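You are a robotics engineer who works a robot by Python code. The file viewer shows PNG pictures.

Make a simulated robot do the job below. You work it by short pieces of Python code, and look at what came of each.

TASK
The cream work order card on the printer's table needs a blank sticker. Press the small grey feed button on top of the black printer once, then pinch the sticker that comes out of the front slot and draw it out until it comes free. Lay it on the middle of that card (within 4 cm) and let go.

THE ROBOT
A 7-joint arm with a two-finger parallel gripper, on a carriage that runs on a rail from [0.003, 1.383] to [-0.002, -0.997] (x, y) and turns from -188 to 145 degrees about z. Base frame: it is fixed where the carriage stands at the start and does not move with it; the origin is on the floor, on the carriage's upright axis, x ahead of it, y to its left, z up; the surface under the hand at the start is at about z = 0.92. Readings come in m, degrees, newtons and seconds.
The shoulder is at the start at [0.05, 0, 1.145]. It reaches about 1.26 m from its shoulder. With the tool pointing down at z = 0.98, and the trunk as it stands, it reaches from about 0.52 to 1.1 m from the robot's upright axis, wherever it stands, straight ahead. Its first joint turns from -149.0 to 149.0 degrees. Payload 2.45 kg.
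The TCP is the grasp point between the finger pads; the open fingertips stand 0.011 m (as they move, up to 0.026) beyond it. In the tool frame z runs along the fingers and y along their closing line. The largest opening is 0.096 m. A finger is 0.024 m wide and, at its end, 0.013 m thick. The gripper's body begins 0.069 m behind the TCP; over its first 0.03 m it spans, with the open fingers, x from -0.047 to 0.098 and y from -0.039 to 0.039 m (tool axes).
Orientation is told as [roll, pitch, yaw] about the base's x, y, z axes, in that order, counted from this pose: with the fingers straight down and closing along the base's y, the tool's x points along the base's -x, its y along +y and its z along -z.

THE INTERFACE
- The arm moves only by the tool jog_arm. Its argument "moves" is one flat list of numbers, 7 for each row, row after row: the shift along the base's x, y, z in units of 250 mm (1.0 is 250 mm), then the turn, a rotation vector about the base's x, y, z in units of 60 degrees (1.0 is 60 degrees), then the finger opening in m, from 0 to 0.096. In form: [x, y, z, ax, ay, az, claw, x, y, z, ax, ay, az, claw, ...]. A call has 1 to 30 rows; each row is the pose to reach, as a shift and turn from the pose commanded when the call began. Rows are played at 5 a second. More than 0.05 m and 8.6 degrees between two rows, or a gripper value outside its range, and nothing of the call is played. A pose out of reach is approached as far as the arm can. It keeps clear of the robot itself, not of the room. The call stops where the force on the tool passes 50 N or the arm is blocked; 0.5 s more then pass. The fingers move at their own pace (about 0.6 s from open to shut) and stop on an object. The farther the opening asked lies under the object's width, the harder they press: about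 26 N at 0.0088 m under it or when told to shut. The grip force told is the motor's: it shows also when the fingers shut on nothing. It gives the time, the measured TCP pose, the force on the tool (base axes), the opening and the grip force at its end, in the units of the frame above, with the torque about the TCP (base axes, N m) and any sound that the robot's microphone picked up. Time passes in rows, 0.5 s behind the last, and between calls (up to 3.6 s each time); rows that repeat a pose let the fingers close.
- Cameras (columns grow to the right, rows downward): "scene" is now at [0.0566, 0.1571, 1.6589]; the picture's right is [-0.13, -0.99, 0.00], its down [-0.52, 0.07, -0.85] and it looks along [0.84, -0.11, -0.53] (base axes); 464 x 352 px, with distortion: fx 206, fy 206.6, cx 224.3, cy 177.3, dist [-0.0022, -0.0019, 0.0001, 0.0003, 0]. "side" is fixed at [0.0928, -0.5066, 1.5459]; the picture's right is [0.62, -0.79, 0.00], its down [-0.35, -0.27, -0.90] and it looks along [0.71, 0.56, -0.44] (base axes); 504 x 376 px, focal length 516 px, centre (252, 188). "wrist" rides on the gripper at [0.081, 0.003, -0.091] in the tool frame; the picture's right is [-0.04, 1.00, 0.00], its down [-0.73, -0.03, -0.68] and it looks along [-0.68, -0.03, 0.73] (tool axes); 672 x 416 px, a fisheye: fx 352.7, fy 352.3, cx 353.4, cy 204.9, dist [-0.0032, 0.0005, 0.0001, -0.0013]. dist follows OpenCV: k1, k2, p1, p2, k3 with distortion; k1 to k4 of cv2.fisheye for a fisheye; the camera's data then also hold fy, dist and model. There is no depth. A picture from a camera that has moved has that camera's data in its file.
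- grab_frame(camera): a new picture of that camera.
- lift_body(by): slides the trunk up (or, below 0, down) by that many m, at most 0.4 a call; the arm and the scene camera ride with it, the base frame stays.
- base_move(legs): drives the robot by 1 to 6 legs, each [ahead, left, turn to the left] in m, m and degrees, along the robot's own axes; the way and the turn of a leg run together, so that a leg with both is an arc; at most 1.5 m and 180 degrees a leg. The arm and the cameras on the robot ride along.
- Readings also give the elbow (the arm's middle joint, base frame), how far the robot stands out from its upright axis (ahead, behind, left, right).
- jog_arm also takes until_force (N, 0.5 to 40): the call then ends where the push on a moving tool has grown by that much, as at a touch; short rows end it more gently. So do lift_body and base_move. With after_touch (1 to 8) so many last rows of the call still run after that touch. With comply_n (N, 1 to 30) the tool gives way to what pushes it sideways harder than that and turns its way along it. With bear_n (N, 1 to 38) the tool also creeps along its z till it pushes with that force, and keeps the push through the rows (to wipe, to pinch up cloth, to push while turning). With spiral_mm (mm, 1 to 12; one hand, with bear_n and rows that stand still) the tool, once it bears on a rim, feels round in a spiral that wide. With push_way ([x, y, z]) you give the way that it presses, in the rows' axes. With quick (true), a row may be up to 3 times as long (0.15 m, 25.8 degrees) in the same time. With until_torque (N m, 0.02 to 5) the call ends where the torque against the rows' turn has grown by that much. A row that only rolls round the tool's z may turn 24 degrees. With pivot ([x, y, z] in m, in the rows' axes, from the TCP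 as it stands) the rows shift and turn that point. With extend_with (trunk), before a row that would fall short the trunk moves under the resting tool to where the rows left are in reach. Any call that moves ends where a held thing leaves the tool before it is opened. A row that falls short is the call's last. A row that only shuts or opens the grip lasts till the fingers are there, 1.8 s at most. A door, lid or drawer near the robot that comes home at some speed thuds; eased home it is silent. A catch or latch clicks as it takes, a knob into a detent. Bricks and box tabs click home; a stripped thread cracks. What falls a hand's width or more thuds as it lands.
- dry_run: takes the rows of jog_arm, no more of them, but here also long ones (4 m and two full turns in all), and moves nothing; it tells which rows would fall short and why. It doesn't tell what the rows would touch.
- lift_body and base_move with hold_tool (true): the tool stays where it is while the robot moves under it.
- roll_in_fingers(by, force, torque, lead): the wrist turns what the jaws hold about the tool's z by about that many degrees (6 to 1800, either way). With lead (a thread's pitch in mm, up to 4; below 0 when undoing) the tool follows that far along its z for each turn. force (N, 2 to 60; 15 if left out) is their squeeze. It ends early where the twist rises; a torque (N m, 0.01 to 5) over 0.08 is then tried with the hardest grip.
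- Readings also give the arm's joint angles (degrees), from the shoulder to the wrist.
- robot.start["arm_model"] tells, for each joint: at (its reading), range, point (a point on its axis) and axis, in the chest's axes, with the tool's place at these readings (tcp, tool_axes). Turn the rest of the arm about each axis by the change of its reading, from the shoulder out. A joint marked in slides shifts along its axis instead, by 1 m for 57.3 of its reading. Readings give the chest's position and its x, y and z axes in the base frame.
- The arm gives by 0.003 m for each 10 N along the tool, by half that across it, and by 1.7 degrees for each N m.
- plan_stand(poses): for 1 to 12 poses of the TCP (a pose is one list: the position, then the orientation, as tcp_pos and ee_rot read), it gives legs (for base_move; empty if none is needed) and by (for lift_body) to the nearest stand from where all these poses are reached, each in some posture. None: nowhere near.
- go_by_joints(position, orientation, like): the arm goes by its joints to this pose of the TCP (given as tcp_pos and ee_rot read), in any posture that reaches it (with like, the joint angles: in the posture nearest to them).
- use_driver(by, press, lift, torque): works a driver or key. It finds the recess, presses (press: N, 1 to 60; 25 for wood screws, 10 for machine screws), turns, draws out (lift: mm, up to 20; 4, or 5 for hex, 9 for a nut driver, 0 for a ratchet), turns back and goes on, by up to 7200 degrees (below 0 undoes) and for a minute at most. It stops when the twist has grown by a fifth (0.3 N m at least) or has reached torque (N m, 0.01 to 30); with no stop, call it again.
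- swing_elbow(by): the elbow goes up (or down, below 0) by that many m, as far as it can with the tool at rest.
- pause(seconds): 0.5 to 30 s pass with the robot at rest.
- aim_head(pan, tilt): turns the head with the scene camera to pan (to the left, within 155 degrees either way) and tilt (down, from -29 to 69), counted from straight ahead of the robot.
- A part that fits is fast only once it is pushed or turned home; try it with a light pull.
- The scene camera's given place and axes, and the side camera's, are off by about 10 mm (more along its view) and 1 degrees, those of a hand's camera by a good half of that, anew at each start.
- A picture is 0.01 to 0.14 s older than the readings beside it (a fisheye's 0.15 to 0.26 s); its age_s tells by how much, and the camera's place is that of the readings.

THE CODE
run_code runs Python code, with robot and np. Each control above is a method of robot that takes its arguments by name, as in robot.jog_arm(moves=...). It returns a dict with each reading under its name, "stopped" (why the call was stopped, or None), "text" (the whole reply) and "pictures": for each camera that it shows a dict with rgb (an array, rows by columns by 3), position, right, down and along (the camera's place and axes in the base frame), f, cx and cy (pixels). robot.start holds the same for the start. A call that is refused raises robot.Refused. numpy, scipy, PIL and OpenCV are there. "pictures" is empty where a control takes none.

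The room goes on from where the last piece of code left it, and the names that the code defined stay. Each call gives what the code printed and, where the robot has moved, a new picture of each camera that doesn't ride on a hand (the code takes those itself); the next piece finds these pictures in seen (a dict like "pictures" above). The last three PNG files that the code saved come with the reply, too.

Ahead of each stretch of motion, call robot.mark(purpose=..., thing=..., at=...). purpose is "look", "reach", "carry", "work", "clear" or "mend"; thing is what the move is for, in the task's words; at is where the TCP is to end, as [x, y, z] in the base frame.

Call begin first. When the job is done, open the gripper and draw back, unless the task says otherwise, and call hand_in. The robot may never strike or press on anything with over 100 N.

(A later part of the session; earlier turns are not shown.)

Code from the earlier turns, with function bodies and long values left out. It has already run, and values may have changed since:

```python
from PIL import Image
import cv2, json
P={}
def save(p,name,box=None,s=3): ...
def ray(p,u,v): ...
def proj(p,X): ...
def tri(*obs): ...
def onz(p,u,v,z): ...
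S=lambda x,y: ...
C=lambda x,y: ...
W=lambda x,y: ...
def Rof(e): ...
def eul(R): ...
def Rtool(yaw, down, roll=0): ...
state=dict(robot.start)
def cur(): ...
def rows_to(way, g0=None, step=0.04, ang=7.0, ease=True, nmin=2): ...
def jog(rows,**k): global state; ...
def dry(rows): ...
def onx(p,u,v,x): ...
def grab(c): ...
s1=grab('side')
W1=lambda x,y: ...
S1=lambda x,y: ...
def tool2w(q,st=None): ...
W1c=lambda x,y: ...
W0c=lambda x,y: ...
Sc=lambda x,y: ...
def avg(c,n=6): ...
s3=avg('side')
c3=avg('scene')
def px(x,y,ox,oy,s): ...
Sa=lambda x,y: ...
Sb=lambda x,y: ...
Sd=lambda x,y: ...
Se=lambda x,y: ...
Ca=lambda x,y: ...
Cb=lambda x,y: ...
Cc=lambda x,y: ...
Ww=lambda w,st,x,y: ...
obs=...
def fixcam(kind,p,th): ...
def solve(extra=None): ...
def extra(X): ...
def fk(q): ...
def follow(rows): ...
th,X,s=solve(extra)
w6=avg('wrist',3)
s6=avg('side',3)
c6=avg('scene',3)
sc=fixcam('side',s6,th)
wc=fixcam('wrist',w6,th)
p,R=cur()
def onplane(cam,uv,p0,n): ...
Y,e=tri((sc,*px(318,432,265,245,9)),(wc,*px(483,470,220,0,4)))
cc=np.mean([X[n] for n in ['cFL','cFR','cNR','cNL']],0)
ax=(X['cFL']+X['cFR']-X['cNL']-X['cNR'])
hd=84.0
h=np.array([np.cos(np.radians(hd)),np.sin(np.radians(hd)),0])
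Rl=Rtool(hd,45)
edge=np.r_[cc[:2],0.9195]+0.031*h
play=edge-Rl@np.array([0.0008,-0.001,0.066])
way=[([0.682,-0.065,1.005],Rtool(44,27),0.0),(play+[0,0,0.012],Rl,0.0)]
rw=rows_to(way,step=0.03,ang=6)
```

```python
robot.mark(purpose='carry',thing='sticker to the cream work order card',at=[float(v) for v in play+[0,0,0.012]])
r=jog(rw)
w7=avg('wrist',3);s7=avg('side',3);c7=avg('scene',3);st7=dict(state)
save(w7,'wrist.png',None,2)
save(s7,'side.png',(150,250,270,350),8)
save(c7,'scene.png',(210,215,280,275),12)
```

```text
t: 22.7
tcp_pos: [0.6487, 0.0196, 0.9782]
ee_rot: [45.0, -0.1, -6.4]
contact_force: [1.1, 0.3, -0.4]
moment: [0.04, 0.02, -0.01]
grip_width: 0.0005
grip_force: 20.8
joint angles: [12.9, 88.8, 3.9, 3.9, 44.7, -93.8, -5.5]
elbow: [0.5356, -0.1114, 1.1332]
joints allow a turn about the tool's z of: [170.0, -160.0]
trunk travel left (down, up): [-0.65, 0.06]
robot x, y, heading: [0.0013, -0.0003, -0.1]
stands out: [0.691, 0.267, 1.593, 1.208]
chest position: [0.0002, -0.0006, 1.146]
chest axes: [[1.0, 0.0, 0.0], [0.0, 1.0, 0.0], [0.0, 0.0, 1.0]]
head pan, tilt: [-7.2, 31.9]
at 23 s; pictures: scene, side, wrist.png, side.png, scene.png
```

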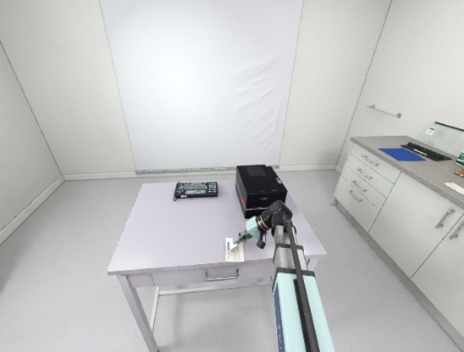

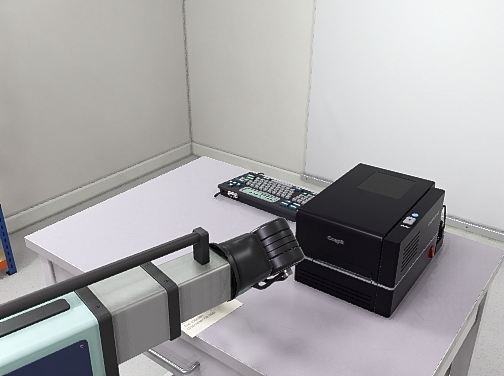

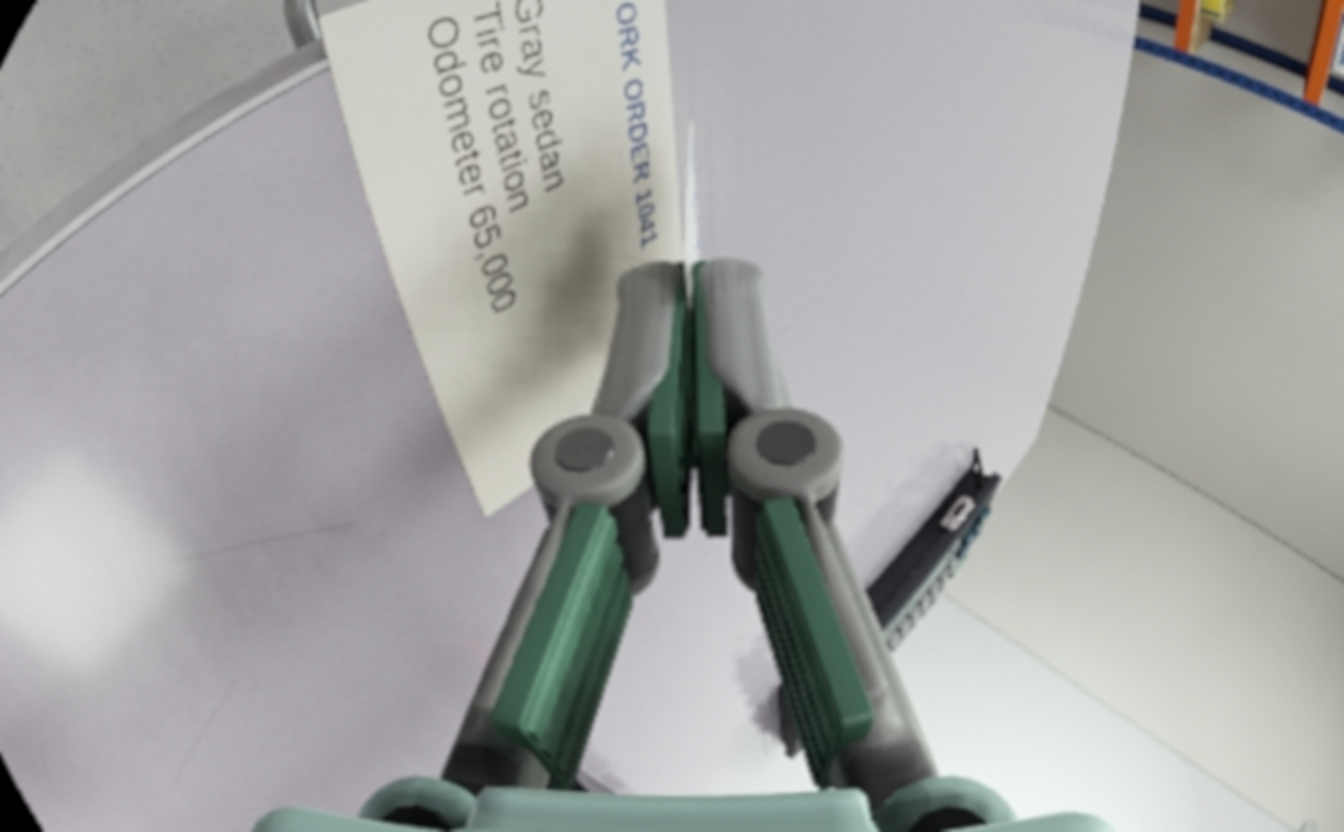

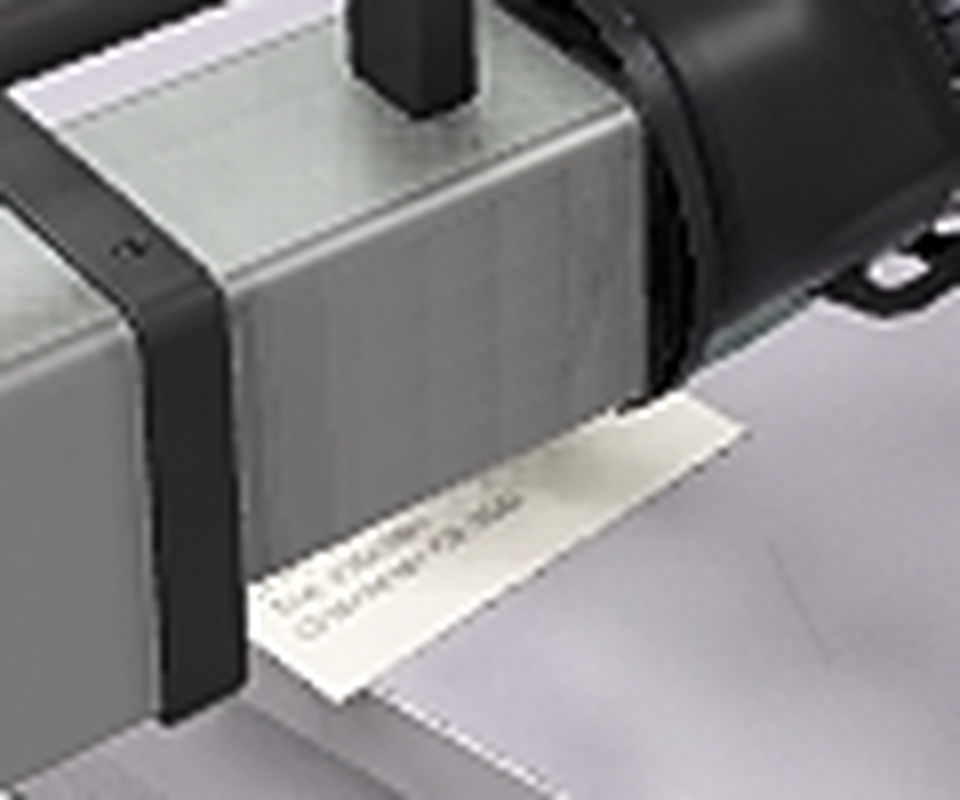

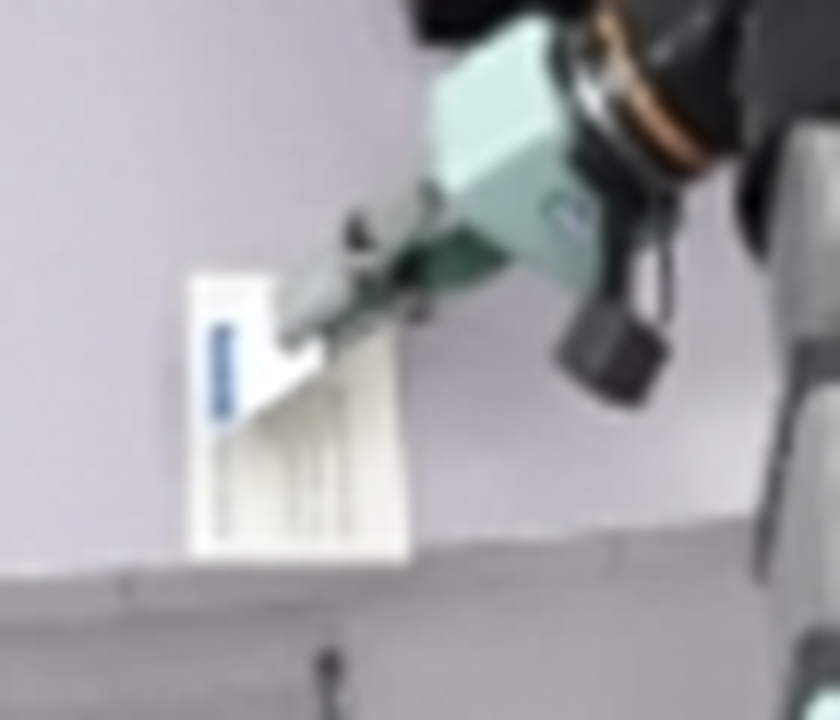

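```python
obs['cFR'].append(Ww(w7,st7,487,517)); obs['cNR'].append(Ww(w7,st7,320,16))
th,X,s=solve(extra)
print(th.reshape(3,6),s.cost)
for n in ['cFL','cFR','cNR','cNL']: print(n,X[n],[ (proj(fixcam(k,p,th),X[n])[0]-uv).round(1).tolist() for k,p,st,uv in obs[n]])
wc=fixcam('wrist',w7,th)
for z in (0.916,0.919,0.922):
    a=[onz(wc,*px(x,y,0,0,2),z) for x,y in [(487,517),(320,16),(667,5),(683,250)]]
    print(z,a,'len',np.linalg.norm(a[0]-a[1]),'wid',(a[2]-a[1])@h,(a[3]-a[0])@h)
print('free edge',tool2w([[0.026,-0.001,0.066],[-0.025,-0.001,0.066]]),(proj(wc,tool2w([[0.026,-0.001,0.066],[0.026,-0.001,0.008]]))+.5)*2-.5)
cc=np.mean([X[n] for n in ['cFL','cFR','cNR','cNL']],0);print(cc)
```

```text
[[-0.0027 -0.0019  0.0024  0.0024  0.014   0.0085]
 [ 0.0037 -0.0035 -0.0004 -0.0006 -0.0054 -0.0208]
 [ 0.0008 -0.      0.0062  0.001  -0.0005  0.0041]] 26.63102500280231
cFL [0.7175 0.0646 0.919 ] [[0.0, 0.1], [-0.1, -0.1]]
cFR [ 0.7088 -0.0115  0.919 ] [[0.1, -0.0], [0.0, 0.0], [-0.0, -0.1]]
cNR [0.582  0.002  0.9188] [[-0.1, -0.1], [0.1, -0.1], [-0.1, 0.0]]
cNL [0.5914 0.0778 0.9187] [[-0.1, -0.0], [0.2, -0.2]]
0.916 [array([ 0.7123, -0.0111,  0.916 ]), array([0.5824, 0.0027, 0.916 ]), array([0.608 , 0.0789, 0.916 ]), array([0.6751, 0.0711, 0.916 ])] len 0.13063096876315358 wid 0.07845849708671435 0.07786124096571535
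0.919 [array([ 0.7088, -0.0115,  0.919 ]), array([0.582, 0.002, 0.919]), array([0.607 , 0.0764, 0.919 ]), array([0.6725, 0.0687, 0.919 ])] len 0.12751662636691738 wid 0.07660564059709087 0.0759662727919197
0.922 [array([ 0.7054, -0.012 ,  0.922 ]), array([0.5816, 0.0012, 0.922 ]), array([0.606 , 0.0738, 0.922 ]), array([0.67  , 0.0663, 0.922 ])] len 0.12450172689565396 wid 0.07475278410746738 0.07417075680766086
free edge [[0.6281 0.0682 0.9308]
 [0.6787 0.0625 0.9309]] [[689.5346 107.1896]
 [681.4515 224.7096]]
[0.6499 0.0332 0.9189]
at 23 s; pictures: none, as the robot has not moved
```

```python
p,R=cur()
tgt=p+[-0.0003,-0.0025,-0.0122]
robot.mark(purpose='carry',thing='sticker to the cream work order card',at=[float(v) for v in tgt])
rw=rows_to([(tgt,R,0.0)],step=0.003)
r=jog(rw,until_force=2.5)
w8=avg('wrist',3);c8=avg('scene',3);st8=dict(state)
print(tool2w([[0.026,-0.001,0.066],[-0.025,-0.001,0.066]]))
save(w8,'wrist.png',(220,0,440,220),5)
save(c8,'scene.png',(210,215,280,275),12)
```

```text
t: 24.5
tcp_pos: [0.6483, 0.0166, 0.9674]
ee_rot: [45.0, -0.1, -6.4]
contact_force: [0.2, 0.9, 0.8]
moment: [0.03, -0.02, 0.01]
grip_width: 0.0005
grip_force: 21.2
joint angles: [13.1, 87.7, 3.9, 3.9, 44.7, -93.2, -6.4]
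elbow: [0.5332, -0.1115, 1.1249]
joints allow a turn about the tool's z of: [170.0, -160.0]
trunk travel left (down, up): [-0.65, 0.06]
robot x, y, heading: [0.0013, -0.0003, -0.1]
stands out: [0.69, 0.267, 1.593, 1.208]
chest position: [0.0002, -0.0006, 1.146]
chest axes: [[1.0, 0.0, 0.0], [0.0, 1.0, 0.0], [0.0, 0.0, 1.0]]
head pan, tilt: [-7.2, 31.9]
[[0.6277 0.0652 0.92  ]
 [0.6783 0.0595 0.9201]]
at 24 s; pictures: scene, side, wrist.png, scene.png
```

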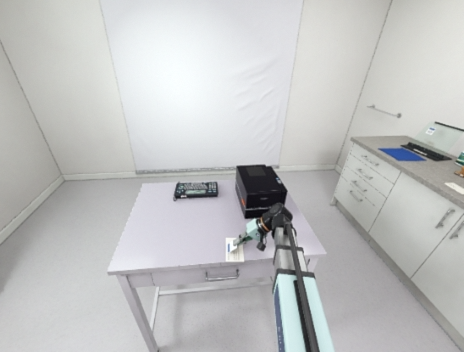

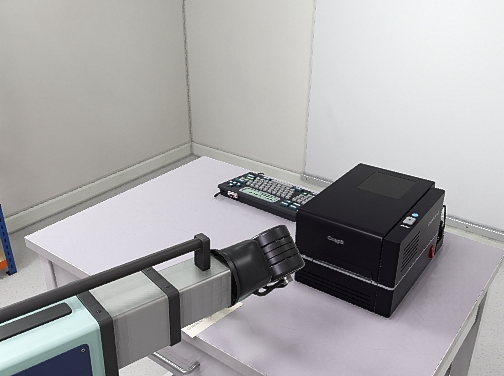

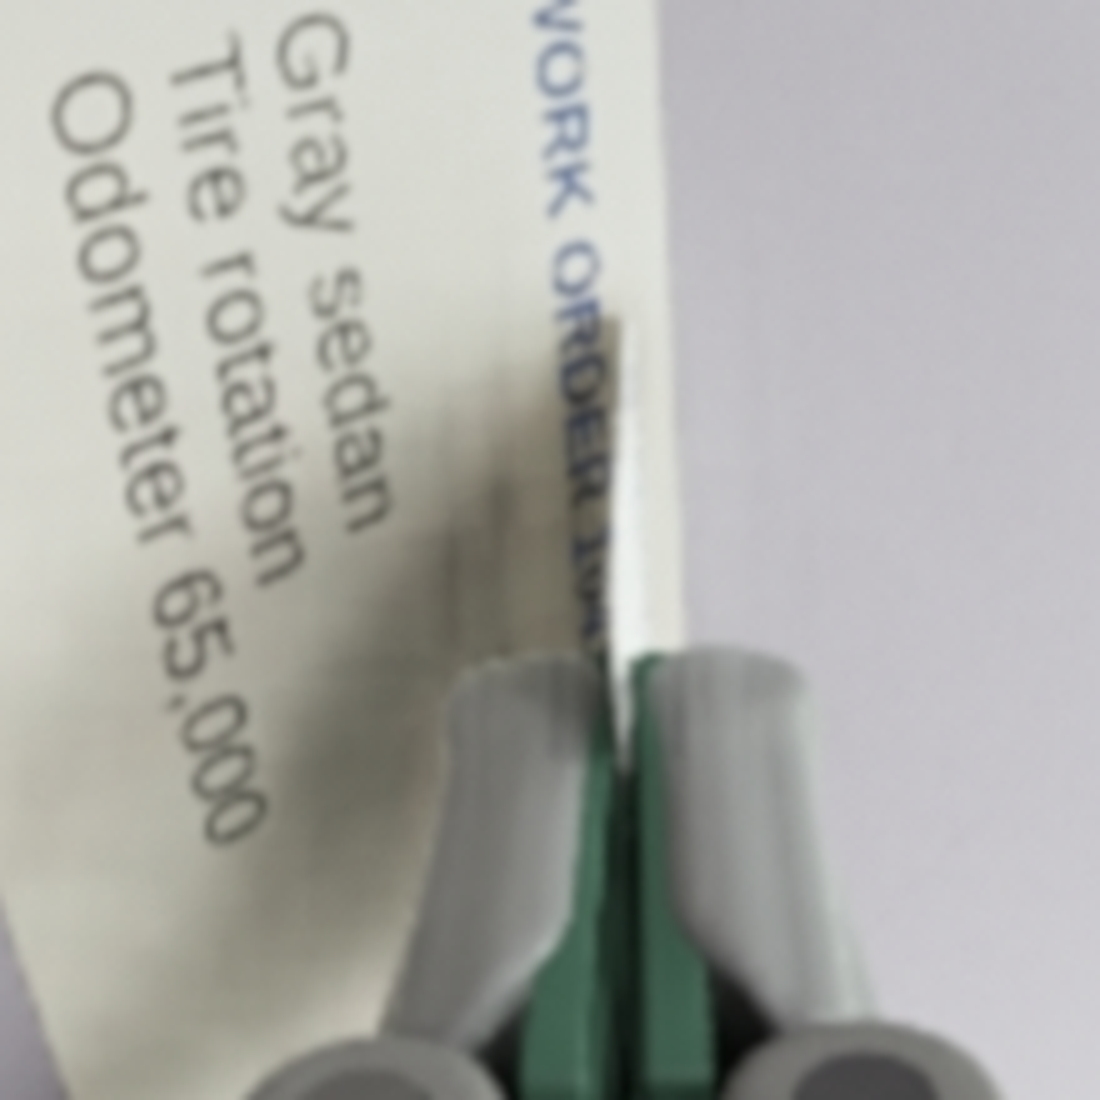

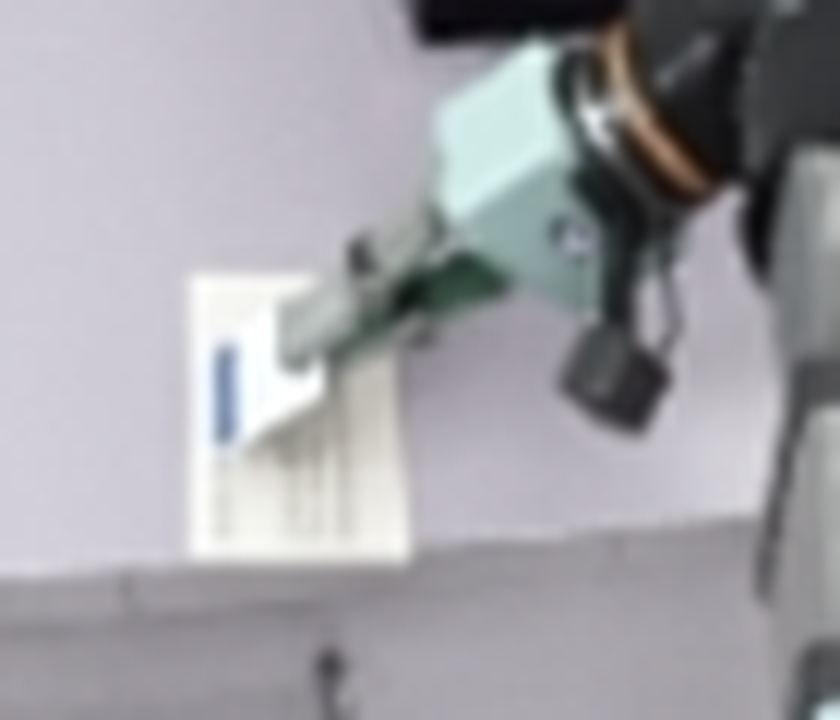

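```python
p,R=cur()
tgt=p-R[:,2]*0.032
robot.mark(purpose='clear',thing='sticker on the cream work order card',at=[float(v) for v in tgt])
op=np.array([[0,0,0,0,0,0,g] for g in (0.007,0.014)])
rw=rows_to([(tgt,R,0.014)],step=0.006)
r=jog(np.vstack([op,rw]))
w9=avg('wrist',3);c9=avg('scene',3);st9=dict(state)
save(w9,'wrist.png',None,2)
save(c9,'scene.png',(210,215,280,275),12)
```

```text
t: 27.1
tcp_pos: [0.6479, -0.0069, 0.9901]
ee_rot: [45.0, -0.1, -6.4]
contact_force: [-0.2, -0.5, 0.1]
moment: [-0.01, 0.0, -0.01]
grip_width: 0.014
grip_force: 0.0
joint angles: [15.3, 89.8, 4.1, 4.1, 44.7, -96.2, -6.5]
elbow: [0.5344, -0.1302, 1.1422]
joints allow a turn about the tool's z of: [170.0, -160.0]
trunk travel left (down, up): [-0.65, 0.06]
robot x, y, heading: [0.0013, -0.0003, -0.1]
stands out: [0.689, 0.267, 1.593, 1.208]
chest position: [0.0002, -0.0006, 1.146]
chest axes: [[1.0, 0.0, 0.0], [0.0, 1.0, 0.0], [0.0, 0.0, 1.0]]
head pan, tilt: [-7.2, 31.9]
at 27 s; pictures: scene, side, wrist.png, scene.png
```

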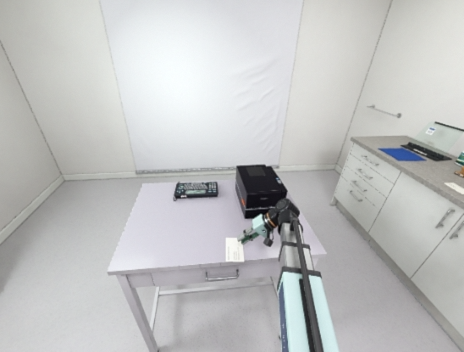

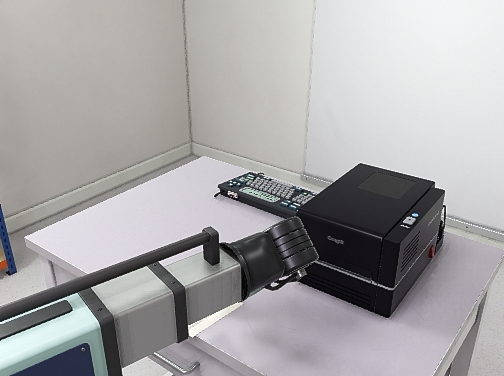

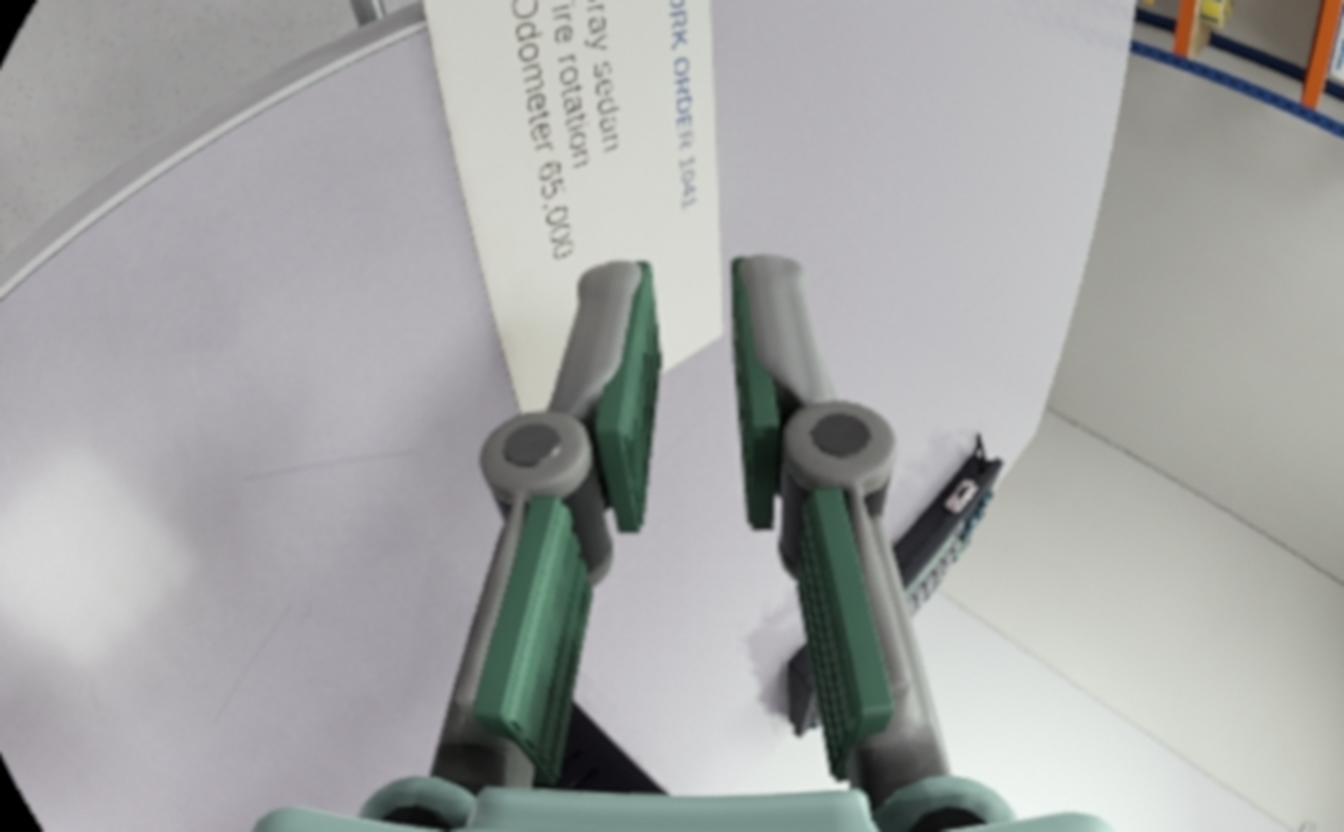

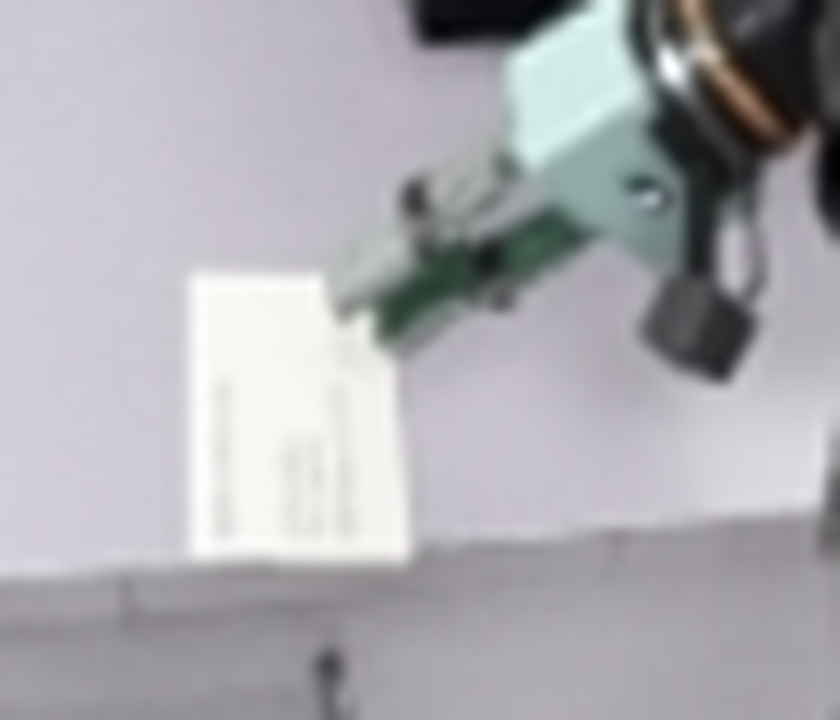

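```python
w9=avg('wrist',8);c9=avg('scene',8);s9=avg('side',8)
a=w9['rgb'][0:230,190:400].astype(float)
a=np.clip((a-150)*3.0,0,255).astype(np.uint8)
save(a,'wrist.png',None,5)
def dif(a,b):
    A=a['rgb'].astype(float);B=b['rgb'].astype(float);A*=np.median(B)/np.median(A)
    return np.clip(128+3*(A-B),0,255).astype(np.uint8)
save(np.hstack([c9['rgb'],dif(c9,c3)]),'scene.png',None,2)
save(np.hstack([s9['rgb'],dif(s9,s6)]),'side.png',None,2)
```

```text
at 27 s; pictures: wrist.png, scene.png
```

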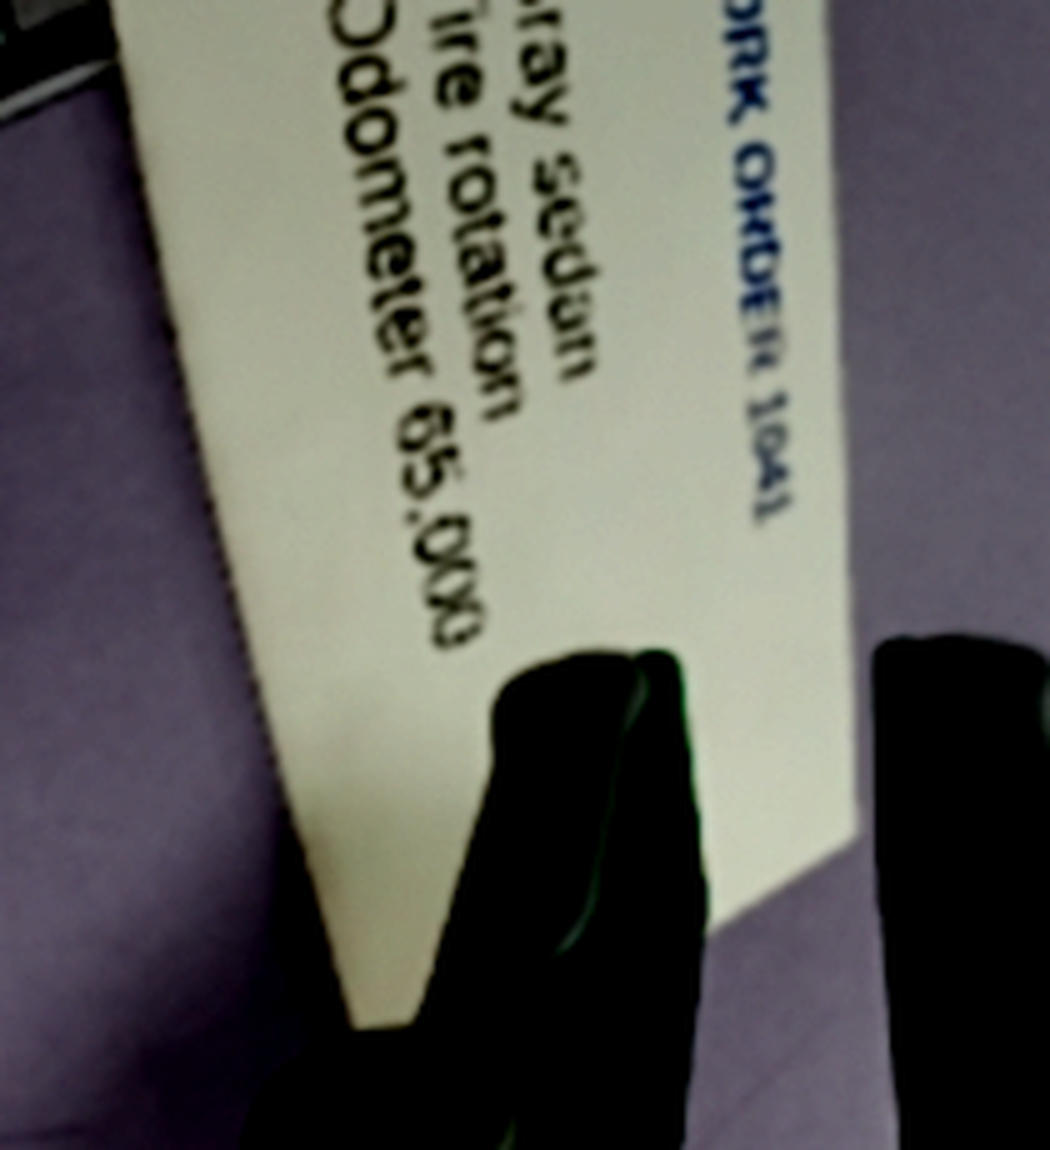

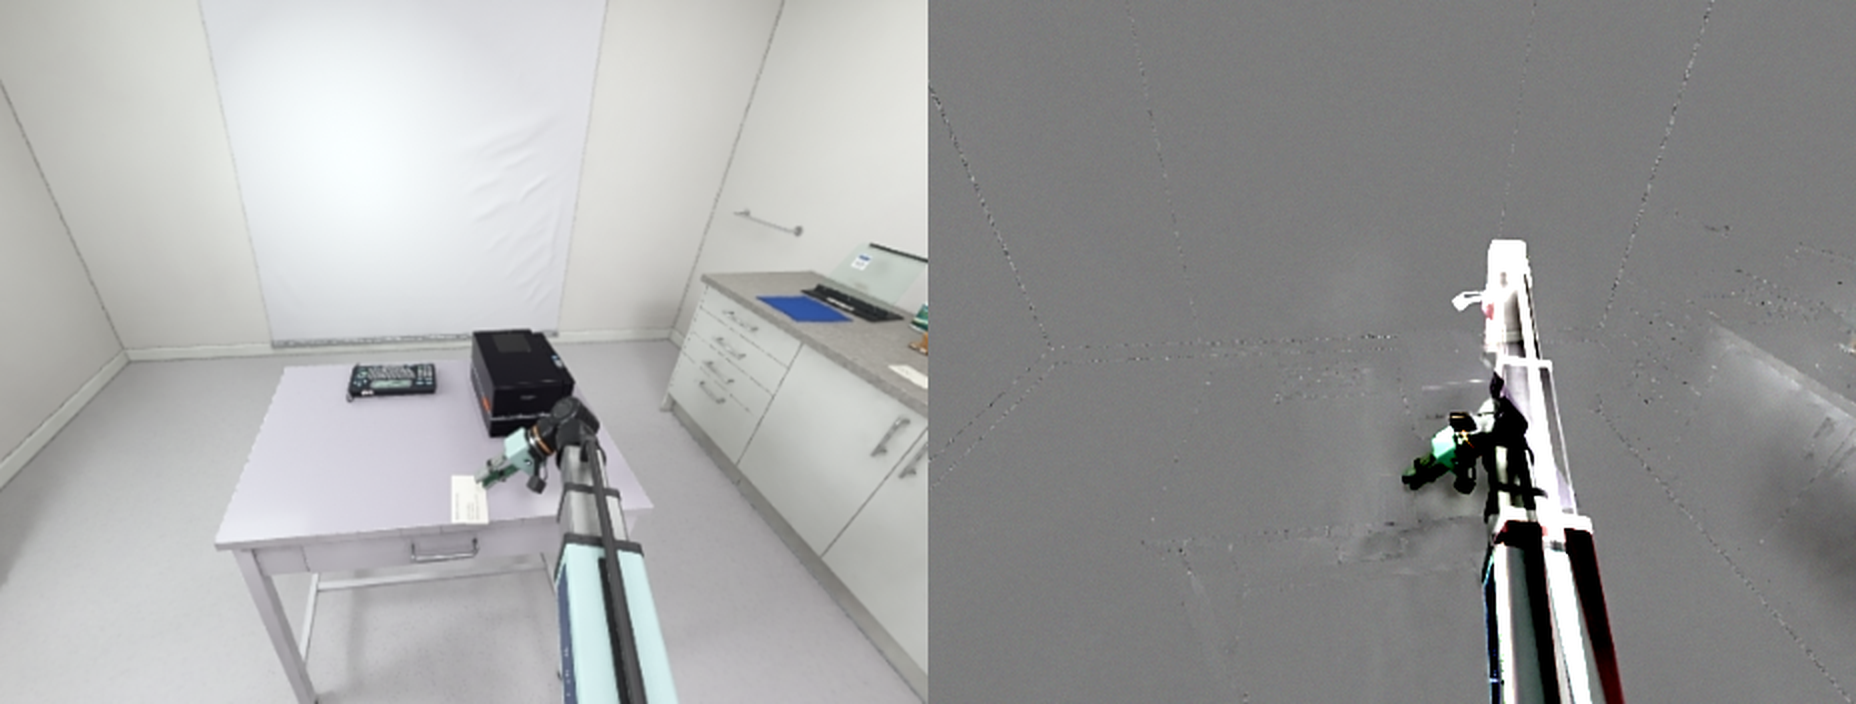

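```python
save(s9,'side_a.png',None,2.5)
box=(150,280,260,350)
im=[Image.fromarray(q['rgb']).crop(box).resize((110*6,70*6),Image.LANCZOS) for q in (s3,s7,s9)]
d=Image.fromarray(dif(s9,s7)).crop(box).resize((110*6,70*6),Image.NEAREST)
Image.fromarray(np.vstack([np.hstack([im[0],im[1]]),np.hstack([im[2],d])])).save('side_b.png')
# top-down views of the card from the wrist pictures
def ortho(p,kind,z=0.9192,x0=0.55,x1=0.76,y0=-0.05,y1=0.11,res=0.0003):
    xs=np.arange(x0,x1,res);ys=np.arange(y1,y0,-res);G=np.stack(np.meshgrid(xs,ys),-1)
    pts=np.c_[G.reshape(-1,2),np.full(G.shape[0]*G.shape[1],z)]
    uv=proj(fixcam(kind,p,th),pts).reshape(G.shape).astype(np.float32)
    return cv2.remap(p['rgb'],uv[...,0],uv[...,1],cv2.INTER_CUBIC)
Image.fromarray(np.vstack([np.hstack([ortho(w7,'wrist'),ortho(w8,'wrist')]),np.hstack([ortho(w9,'wrist'),ortho(s3,'side')])])).save('ortho.png')
```

```text
at 27 s; pictures: side_a.png, side_b.png, ortho.png
```

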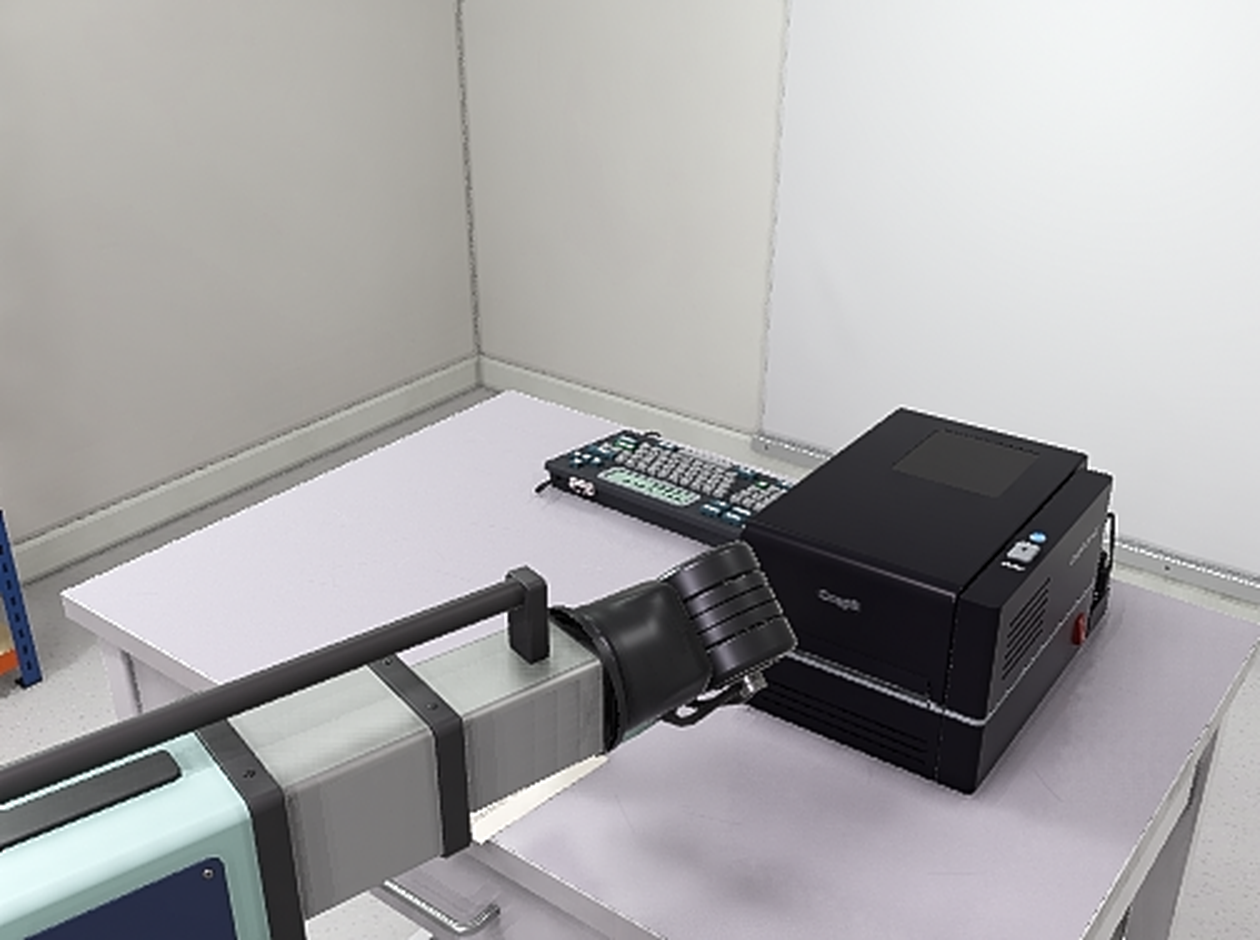

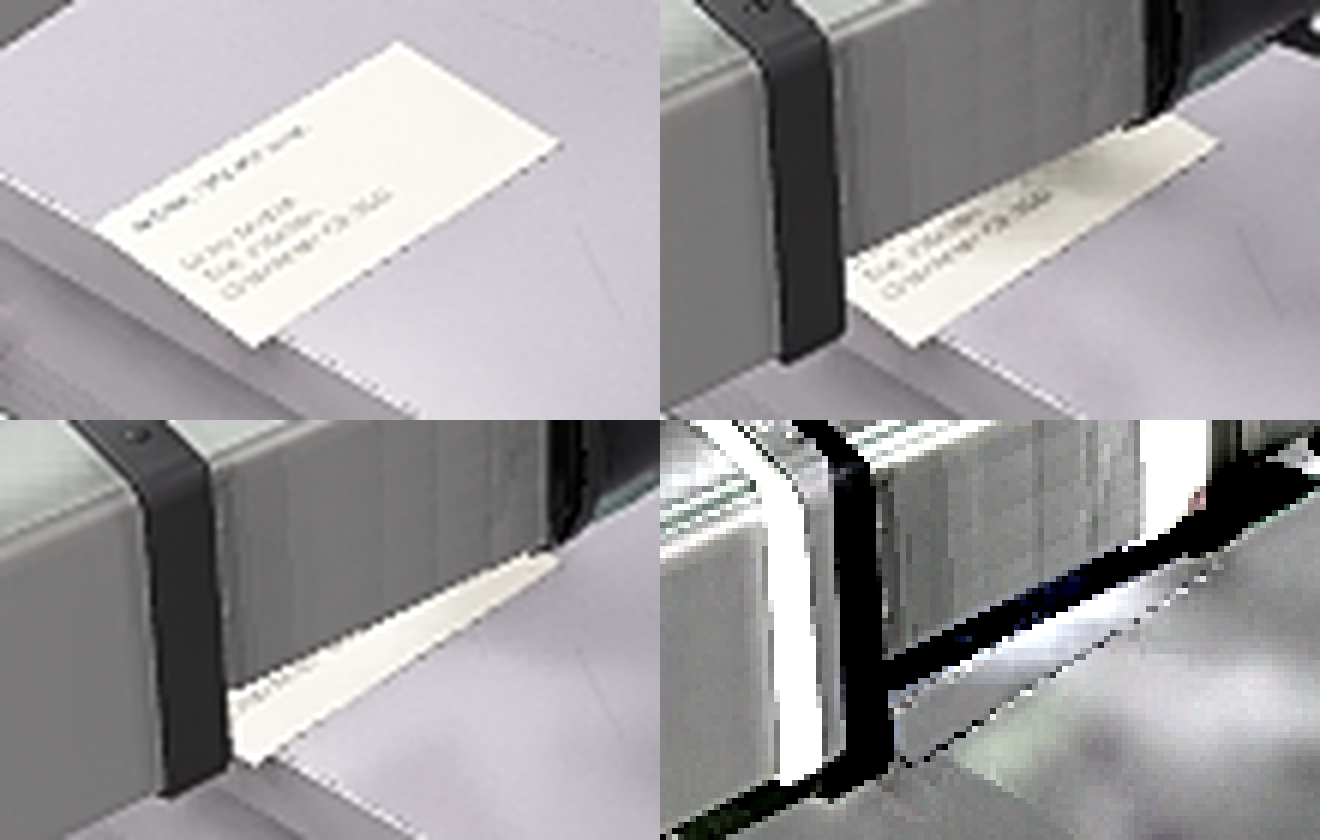

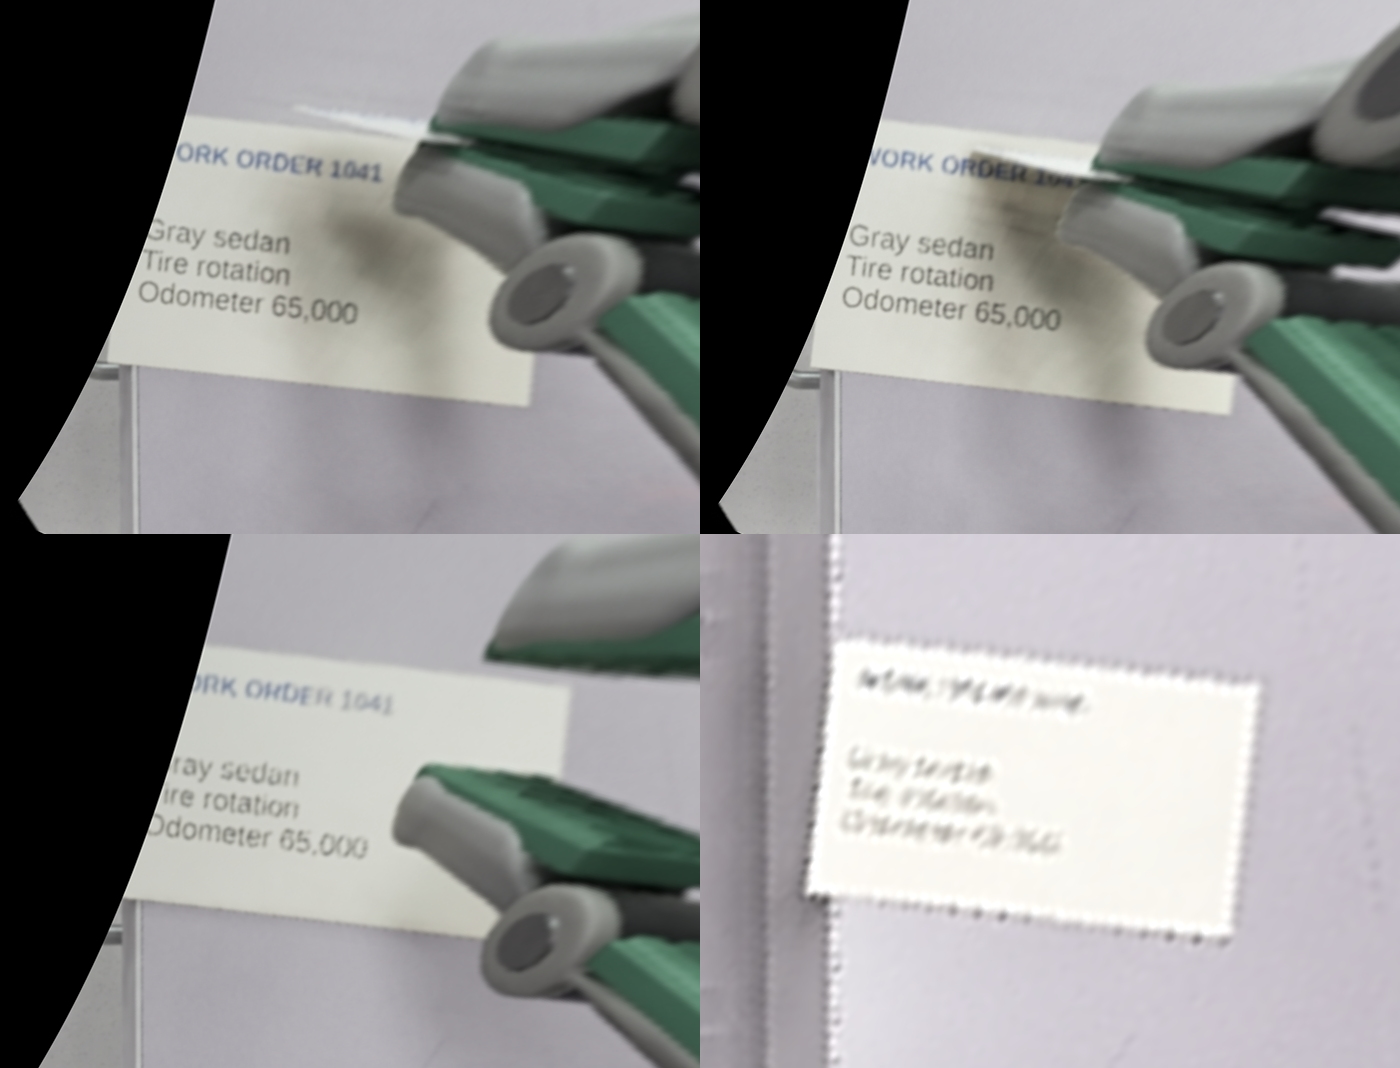

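```python
from scipy.ndimage import map_coordinates
def edge_off(p,kind,A,B,t0=0.1,t1=0.9,n=5,w=3.0):
    cam=fixcam(kind,p,th);a,b=proj(cam,np.array([A,B]));d=(b-a)/np.linalg.norm(b-a);nr=np.array([-d[1],d[0]])
    g=p['rgb'].astype(float); g=g[...,1]
    out=[]
    for k in range(n):
        ts=np.linspace(t0+(t1-t0)*k/n,t0+(t1-t0)*(k+1)/n,60);os_=np.linspace(-w,w,61)
        pts=a+ts[:,None,None]*(b-a)+os_[None,:,None]*nr
        pr=map_coordinates(g,[pts[...,1],pts[...,0]],order=1).mean(0)
        gr=np.abs(np.gradient(pr));i=gr.argmax();m=slice(max(0,i-9),i+10)
        out.append(((gr[m]*os_[m]).sum()/gr[m].sum(),pr.min()-min(pr[0],pr[-1])))
    return np.array(out).T,nr
for nm,q in dict(s0=P['side'],s1=s1,s3=s3,s7=s7,s9=s9).items():
    o,nr=edge_off(q,'side',X['cNR'],X['cFR']);print(nm,o[0].round(2),o[1].round(0))
cam=fixcam('side',s9,th);m=(X['cNR']+X['cFR'])/2
print('px per mm x,y,z',[(round(float((proj(cam,m+e*0.001)-proj(cam,m))[0]@nr),3)) for e in np.eye(3)])
for e in [('cNL','cFL'),('cNR','cNL'),('cFL','cFR'),('cNR','cFR')]:
    for nm,q in dict(c3=c3,c6=c6,c7=c7,c8=c8,c9=c9).items():
        o,nr=edge_off(q,'scene',X[e[0]],X[e[1]],n=3);print(e,nm,o[0].round(2))
```

```text
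s0 [-0.66 -0.68 -0.51 -0.31 -0.33] [ -9. -12.  -8.  -4. -11.]
s1 [-0.66 -0.68 -0.54 -0.33 -0.32] [ -9. -11. -12.  -5. -12.]
s3 [-0.66 -0.69 -0.54 -0.32 -0.32] [ -8. -12. -12.  -4. -11.]
s7 [-0.63 -0.65 -0.51 -0.39 -0.32] [ -2.  -8. -14. -11. -13.]
s9 [-0.91 -0.73 -0.69 -0.58 -0.36] [-20.  -8. -21. -20.  -9.]
px per mm x,y,z [-0.044, -0.416, -0.369]
('cNL', 'cFL') c3 [ 0.13 -0.04  0.26]
('cNL', 'cFL') c6 [ 0.1  -0.05  0.26]
('cNL', 'cFL') c7 [-0.13  2.25  2.5 ]
('cNL', 'cFL') c8 [0.13 2.23 2.14]
('cNL', 'cFL') c9 [-0.13 -0.04  0.27]
('cNR', 'cNL') c3 [-0.24 -0.02 -0.41]
('cNR', 'cNL') c6 [ 0.09 -0.02 -0.42]
('cNR', 'cNL') c7 [ 0.1  -0.01 -0.41]
('cNR', 'cNL') c8 [ 0.1  -0.34 -0.2 ]
('cNR', 'cNL') c9 [ 0.09  0.   -0.31]
('cFL', 'cFR') c3 [0.04 0.23 0.22]
('cFL', 'cFR') c6 [0.04 0.23 0.22]
('cFL', 'cFR') c7 [ 0.03  0.18 -1.91]
('cFL', 'cFR') c8 [ 0.05  0.32 -2.63]
('cFL', 'cFR') c9 [0.01 0.02 2.59]
('cNR', 'cFR') c3 [-0.05 -0.13  0.01]
('cNR', 'cFR') c6 [-0.05 -0.14  0.01]
('cNR', 'cFR') c7 [-0.09 -0.2   0.12]
('cNR', 'cFR') c8 [-0.16 -0.22 -0.  ]
('cNR', 'cFR') c9 [-0.04 -0.14 -1.24]
at 27 s; pictures: none, as the robot has not moved
```

```python
Rd=Rtool(84,90)
hov=np.array([cc[0],cc[1],0.950])
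robot.mark(purpose='mend',thing='cream work order card, to find the sticker',at=[float(v) for v in hov])
rw=rows_to([([0.649,0.018,0.985],Rtool(84,72),0.06),(hov,Rd,0.088)],g0=0.014,step=0.02,ang=6)
r=jog(rw)
w10=avg('wrist',4);s10=avg('side',4);c10=avg('scene',3);st10=dict(state)
save(w10,'wrist.png',None,2)
save(s10,'side.png',(140,240,280,360),7)
```

```text
t: 29.8
tcp_pos: [0.6495, 0.0328, 0.9499]
ee_rot: [-0.1, 0.1, -5.9]
contact_force: [-0.1, -0.3, -0.1]
moment: [-0.01, -0.03, 0.0]
grip_width: 0.0876
grip_force: 0.2
joint angles: [-3.2, 92.1, 4.0, 4.0, -0.1, -92.2, 9.0]
elbow: [0.5496, 0.0287, 1.1658]
joints allow a turn about the tool's z of: [160.0, -180.0]
trunk travel left (down, up): [-0.65, 0.06]
robot x, y, heading: [0.0013, -0.0003, -0.1]
stands out: [0.697, 0.267, 1.593, 1.208]
chest position: [0.0002, -0.0006, 1.146]
chest axes: [[1.0, 0.0, 0.0], [0.0, 1.0, 0.0], [0.0, 0.0, 1.0]]
head pan, tilt: [-7.2, 31.9]
at 30 s; pictures: scene, side, wrist.png, side.png
```

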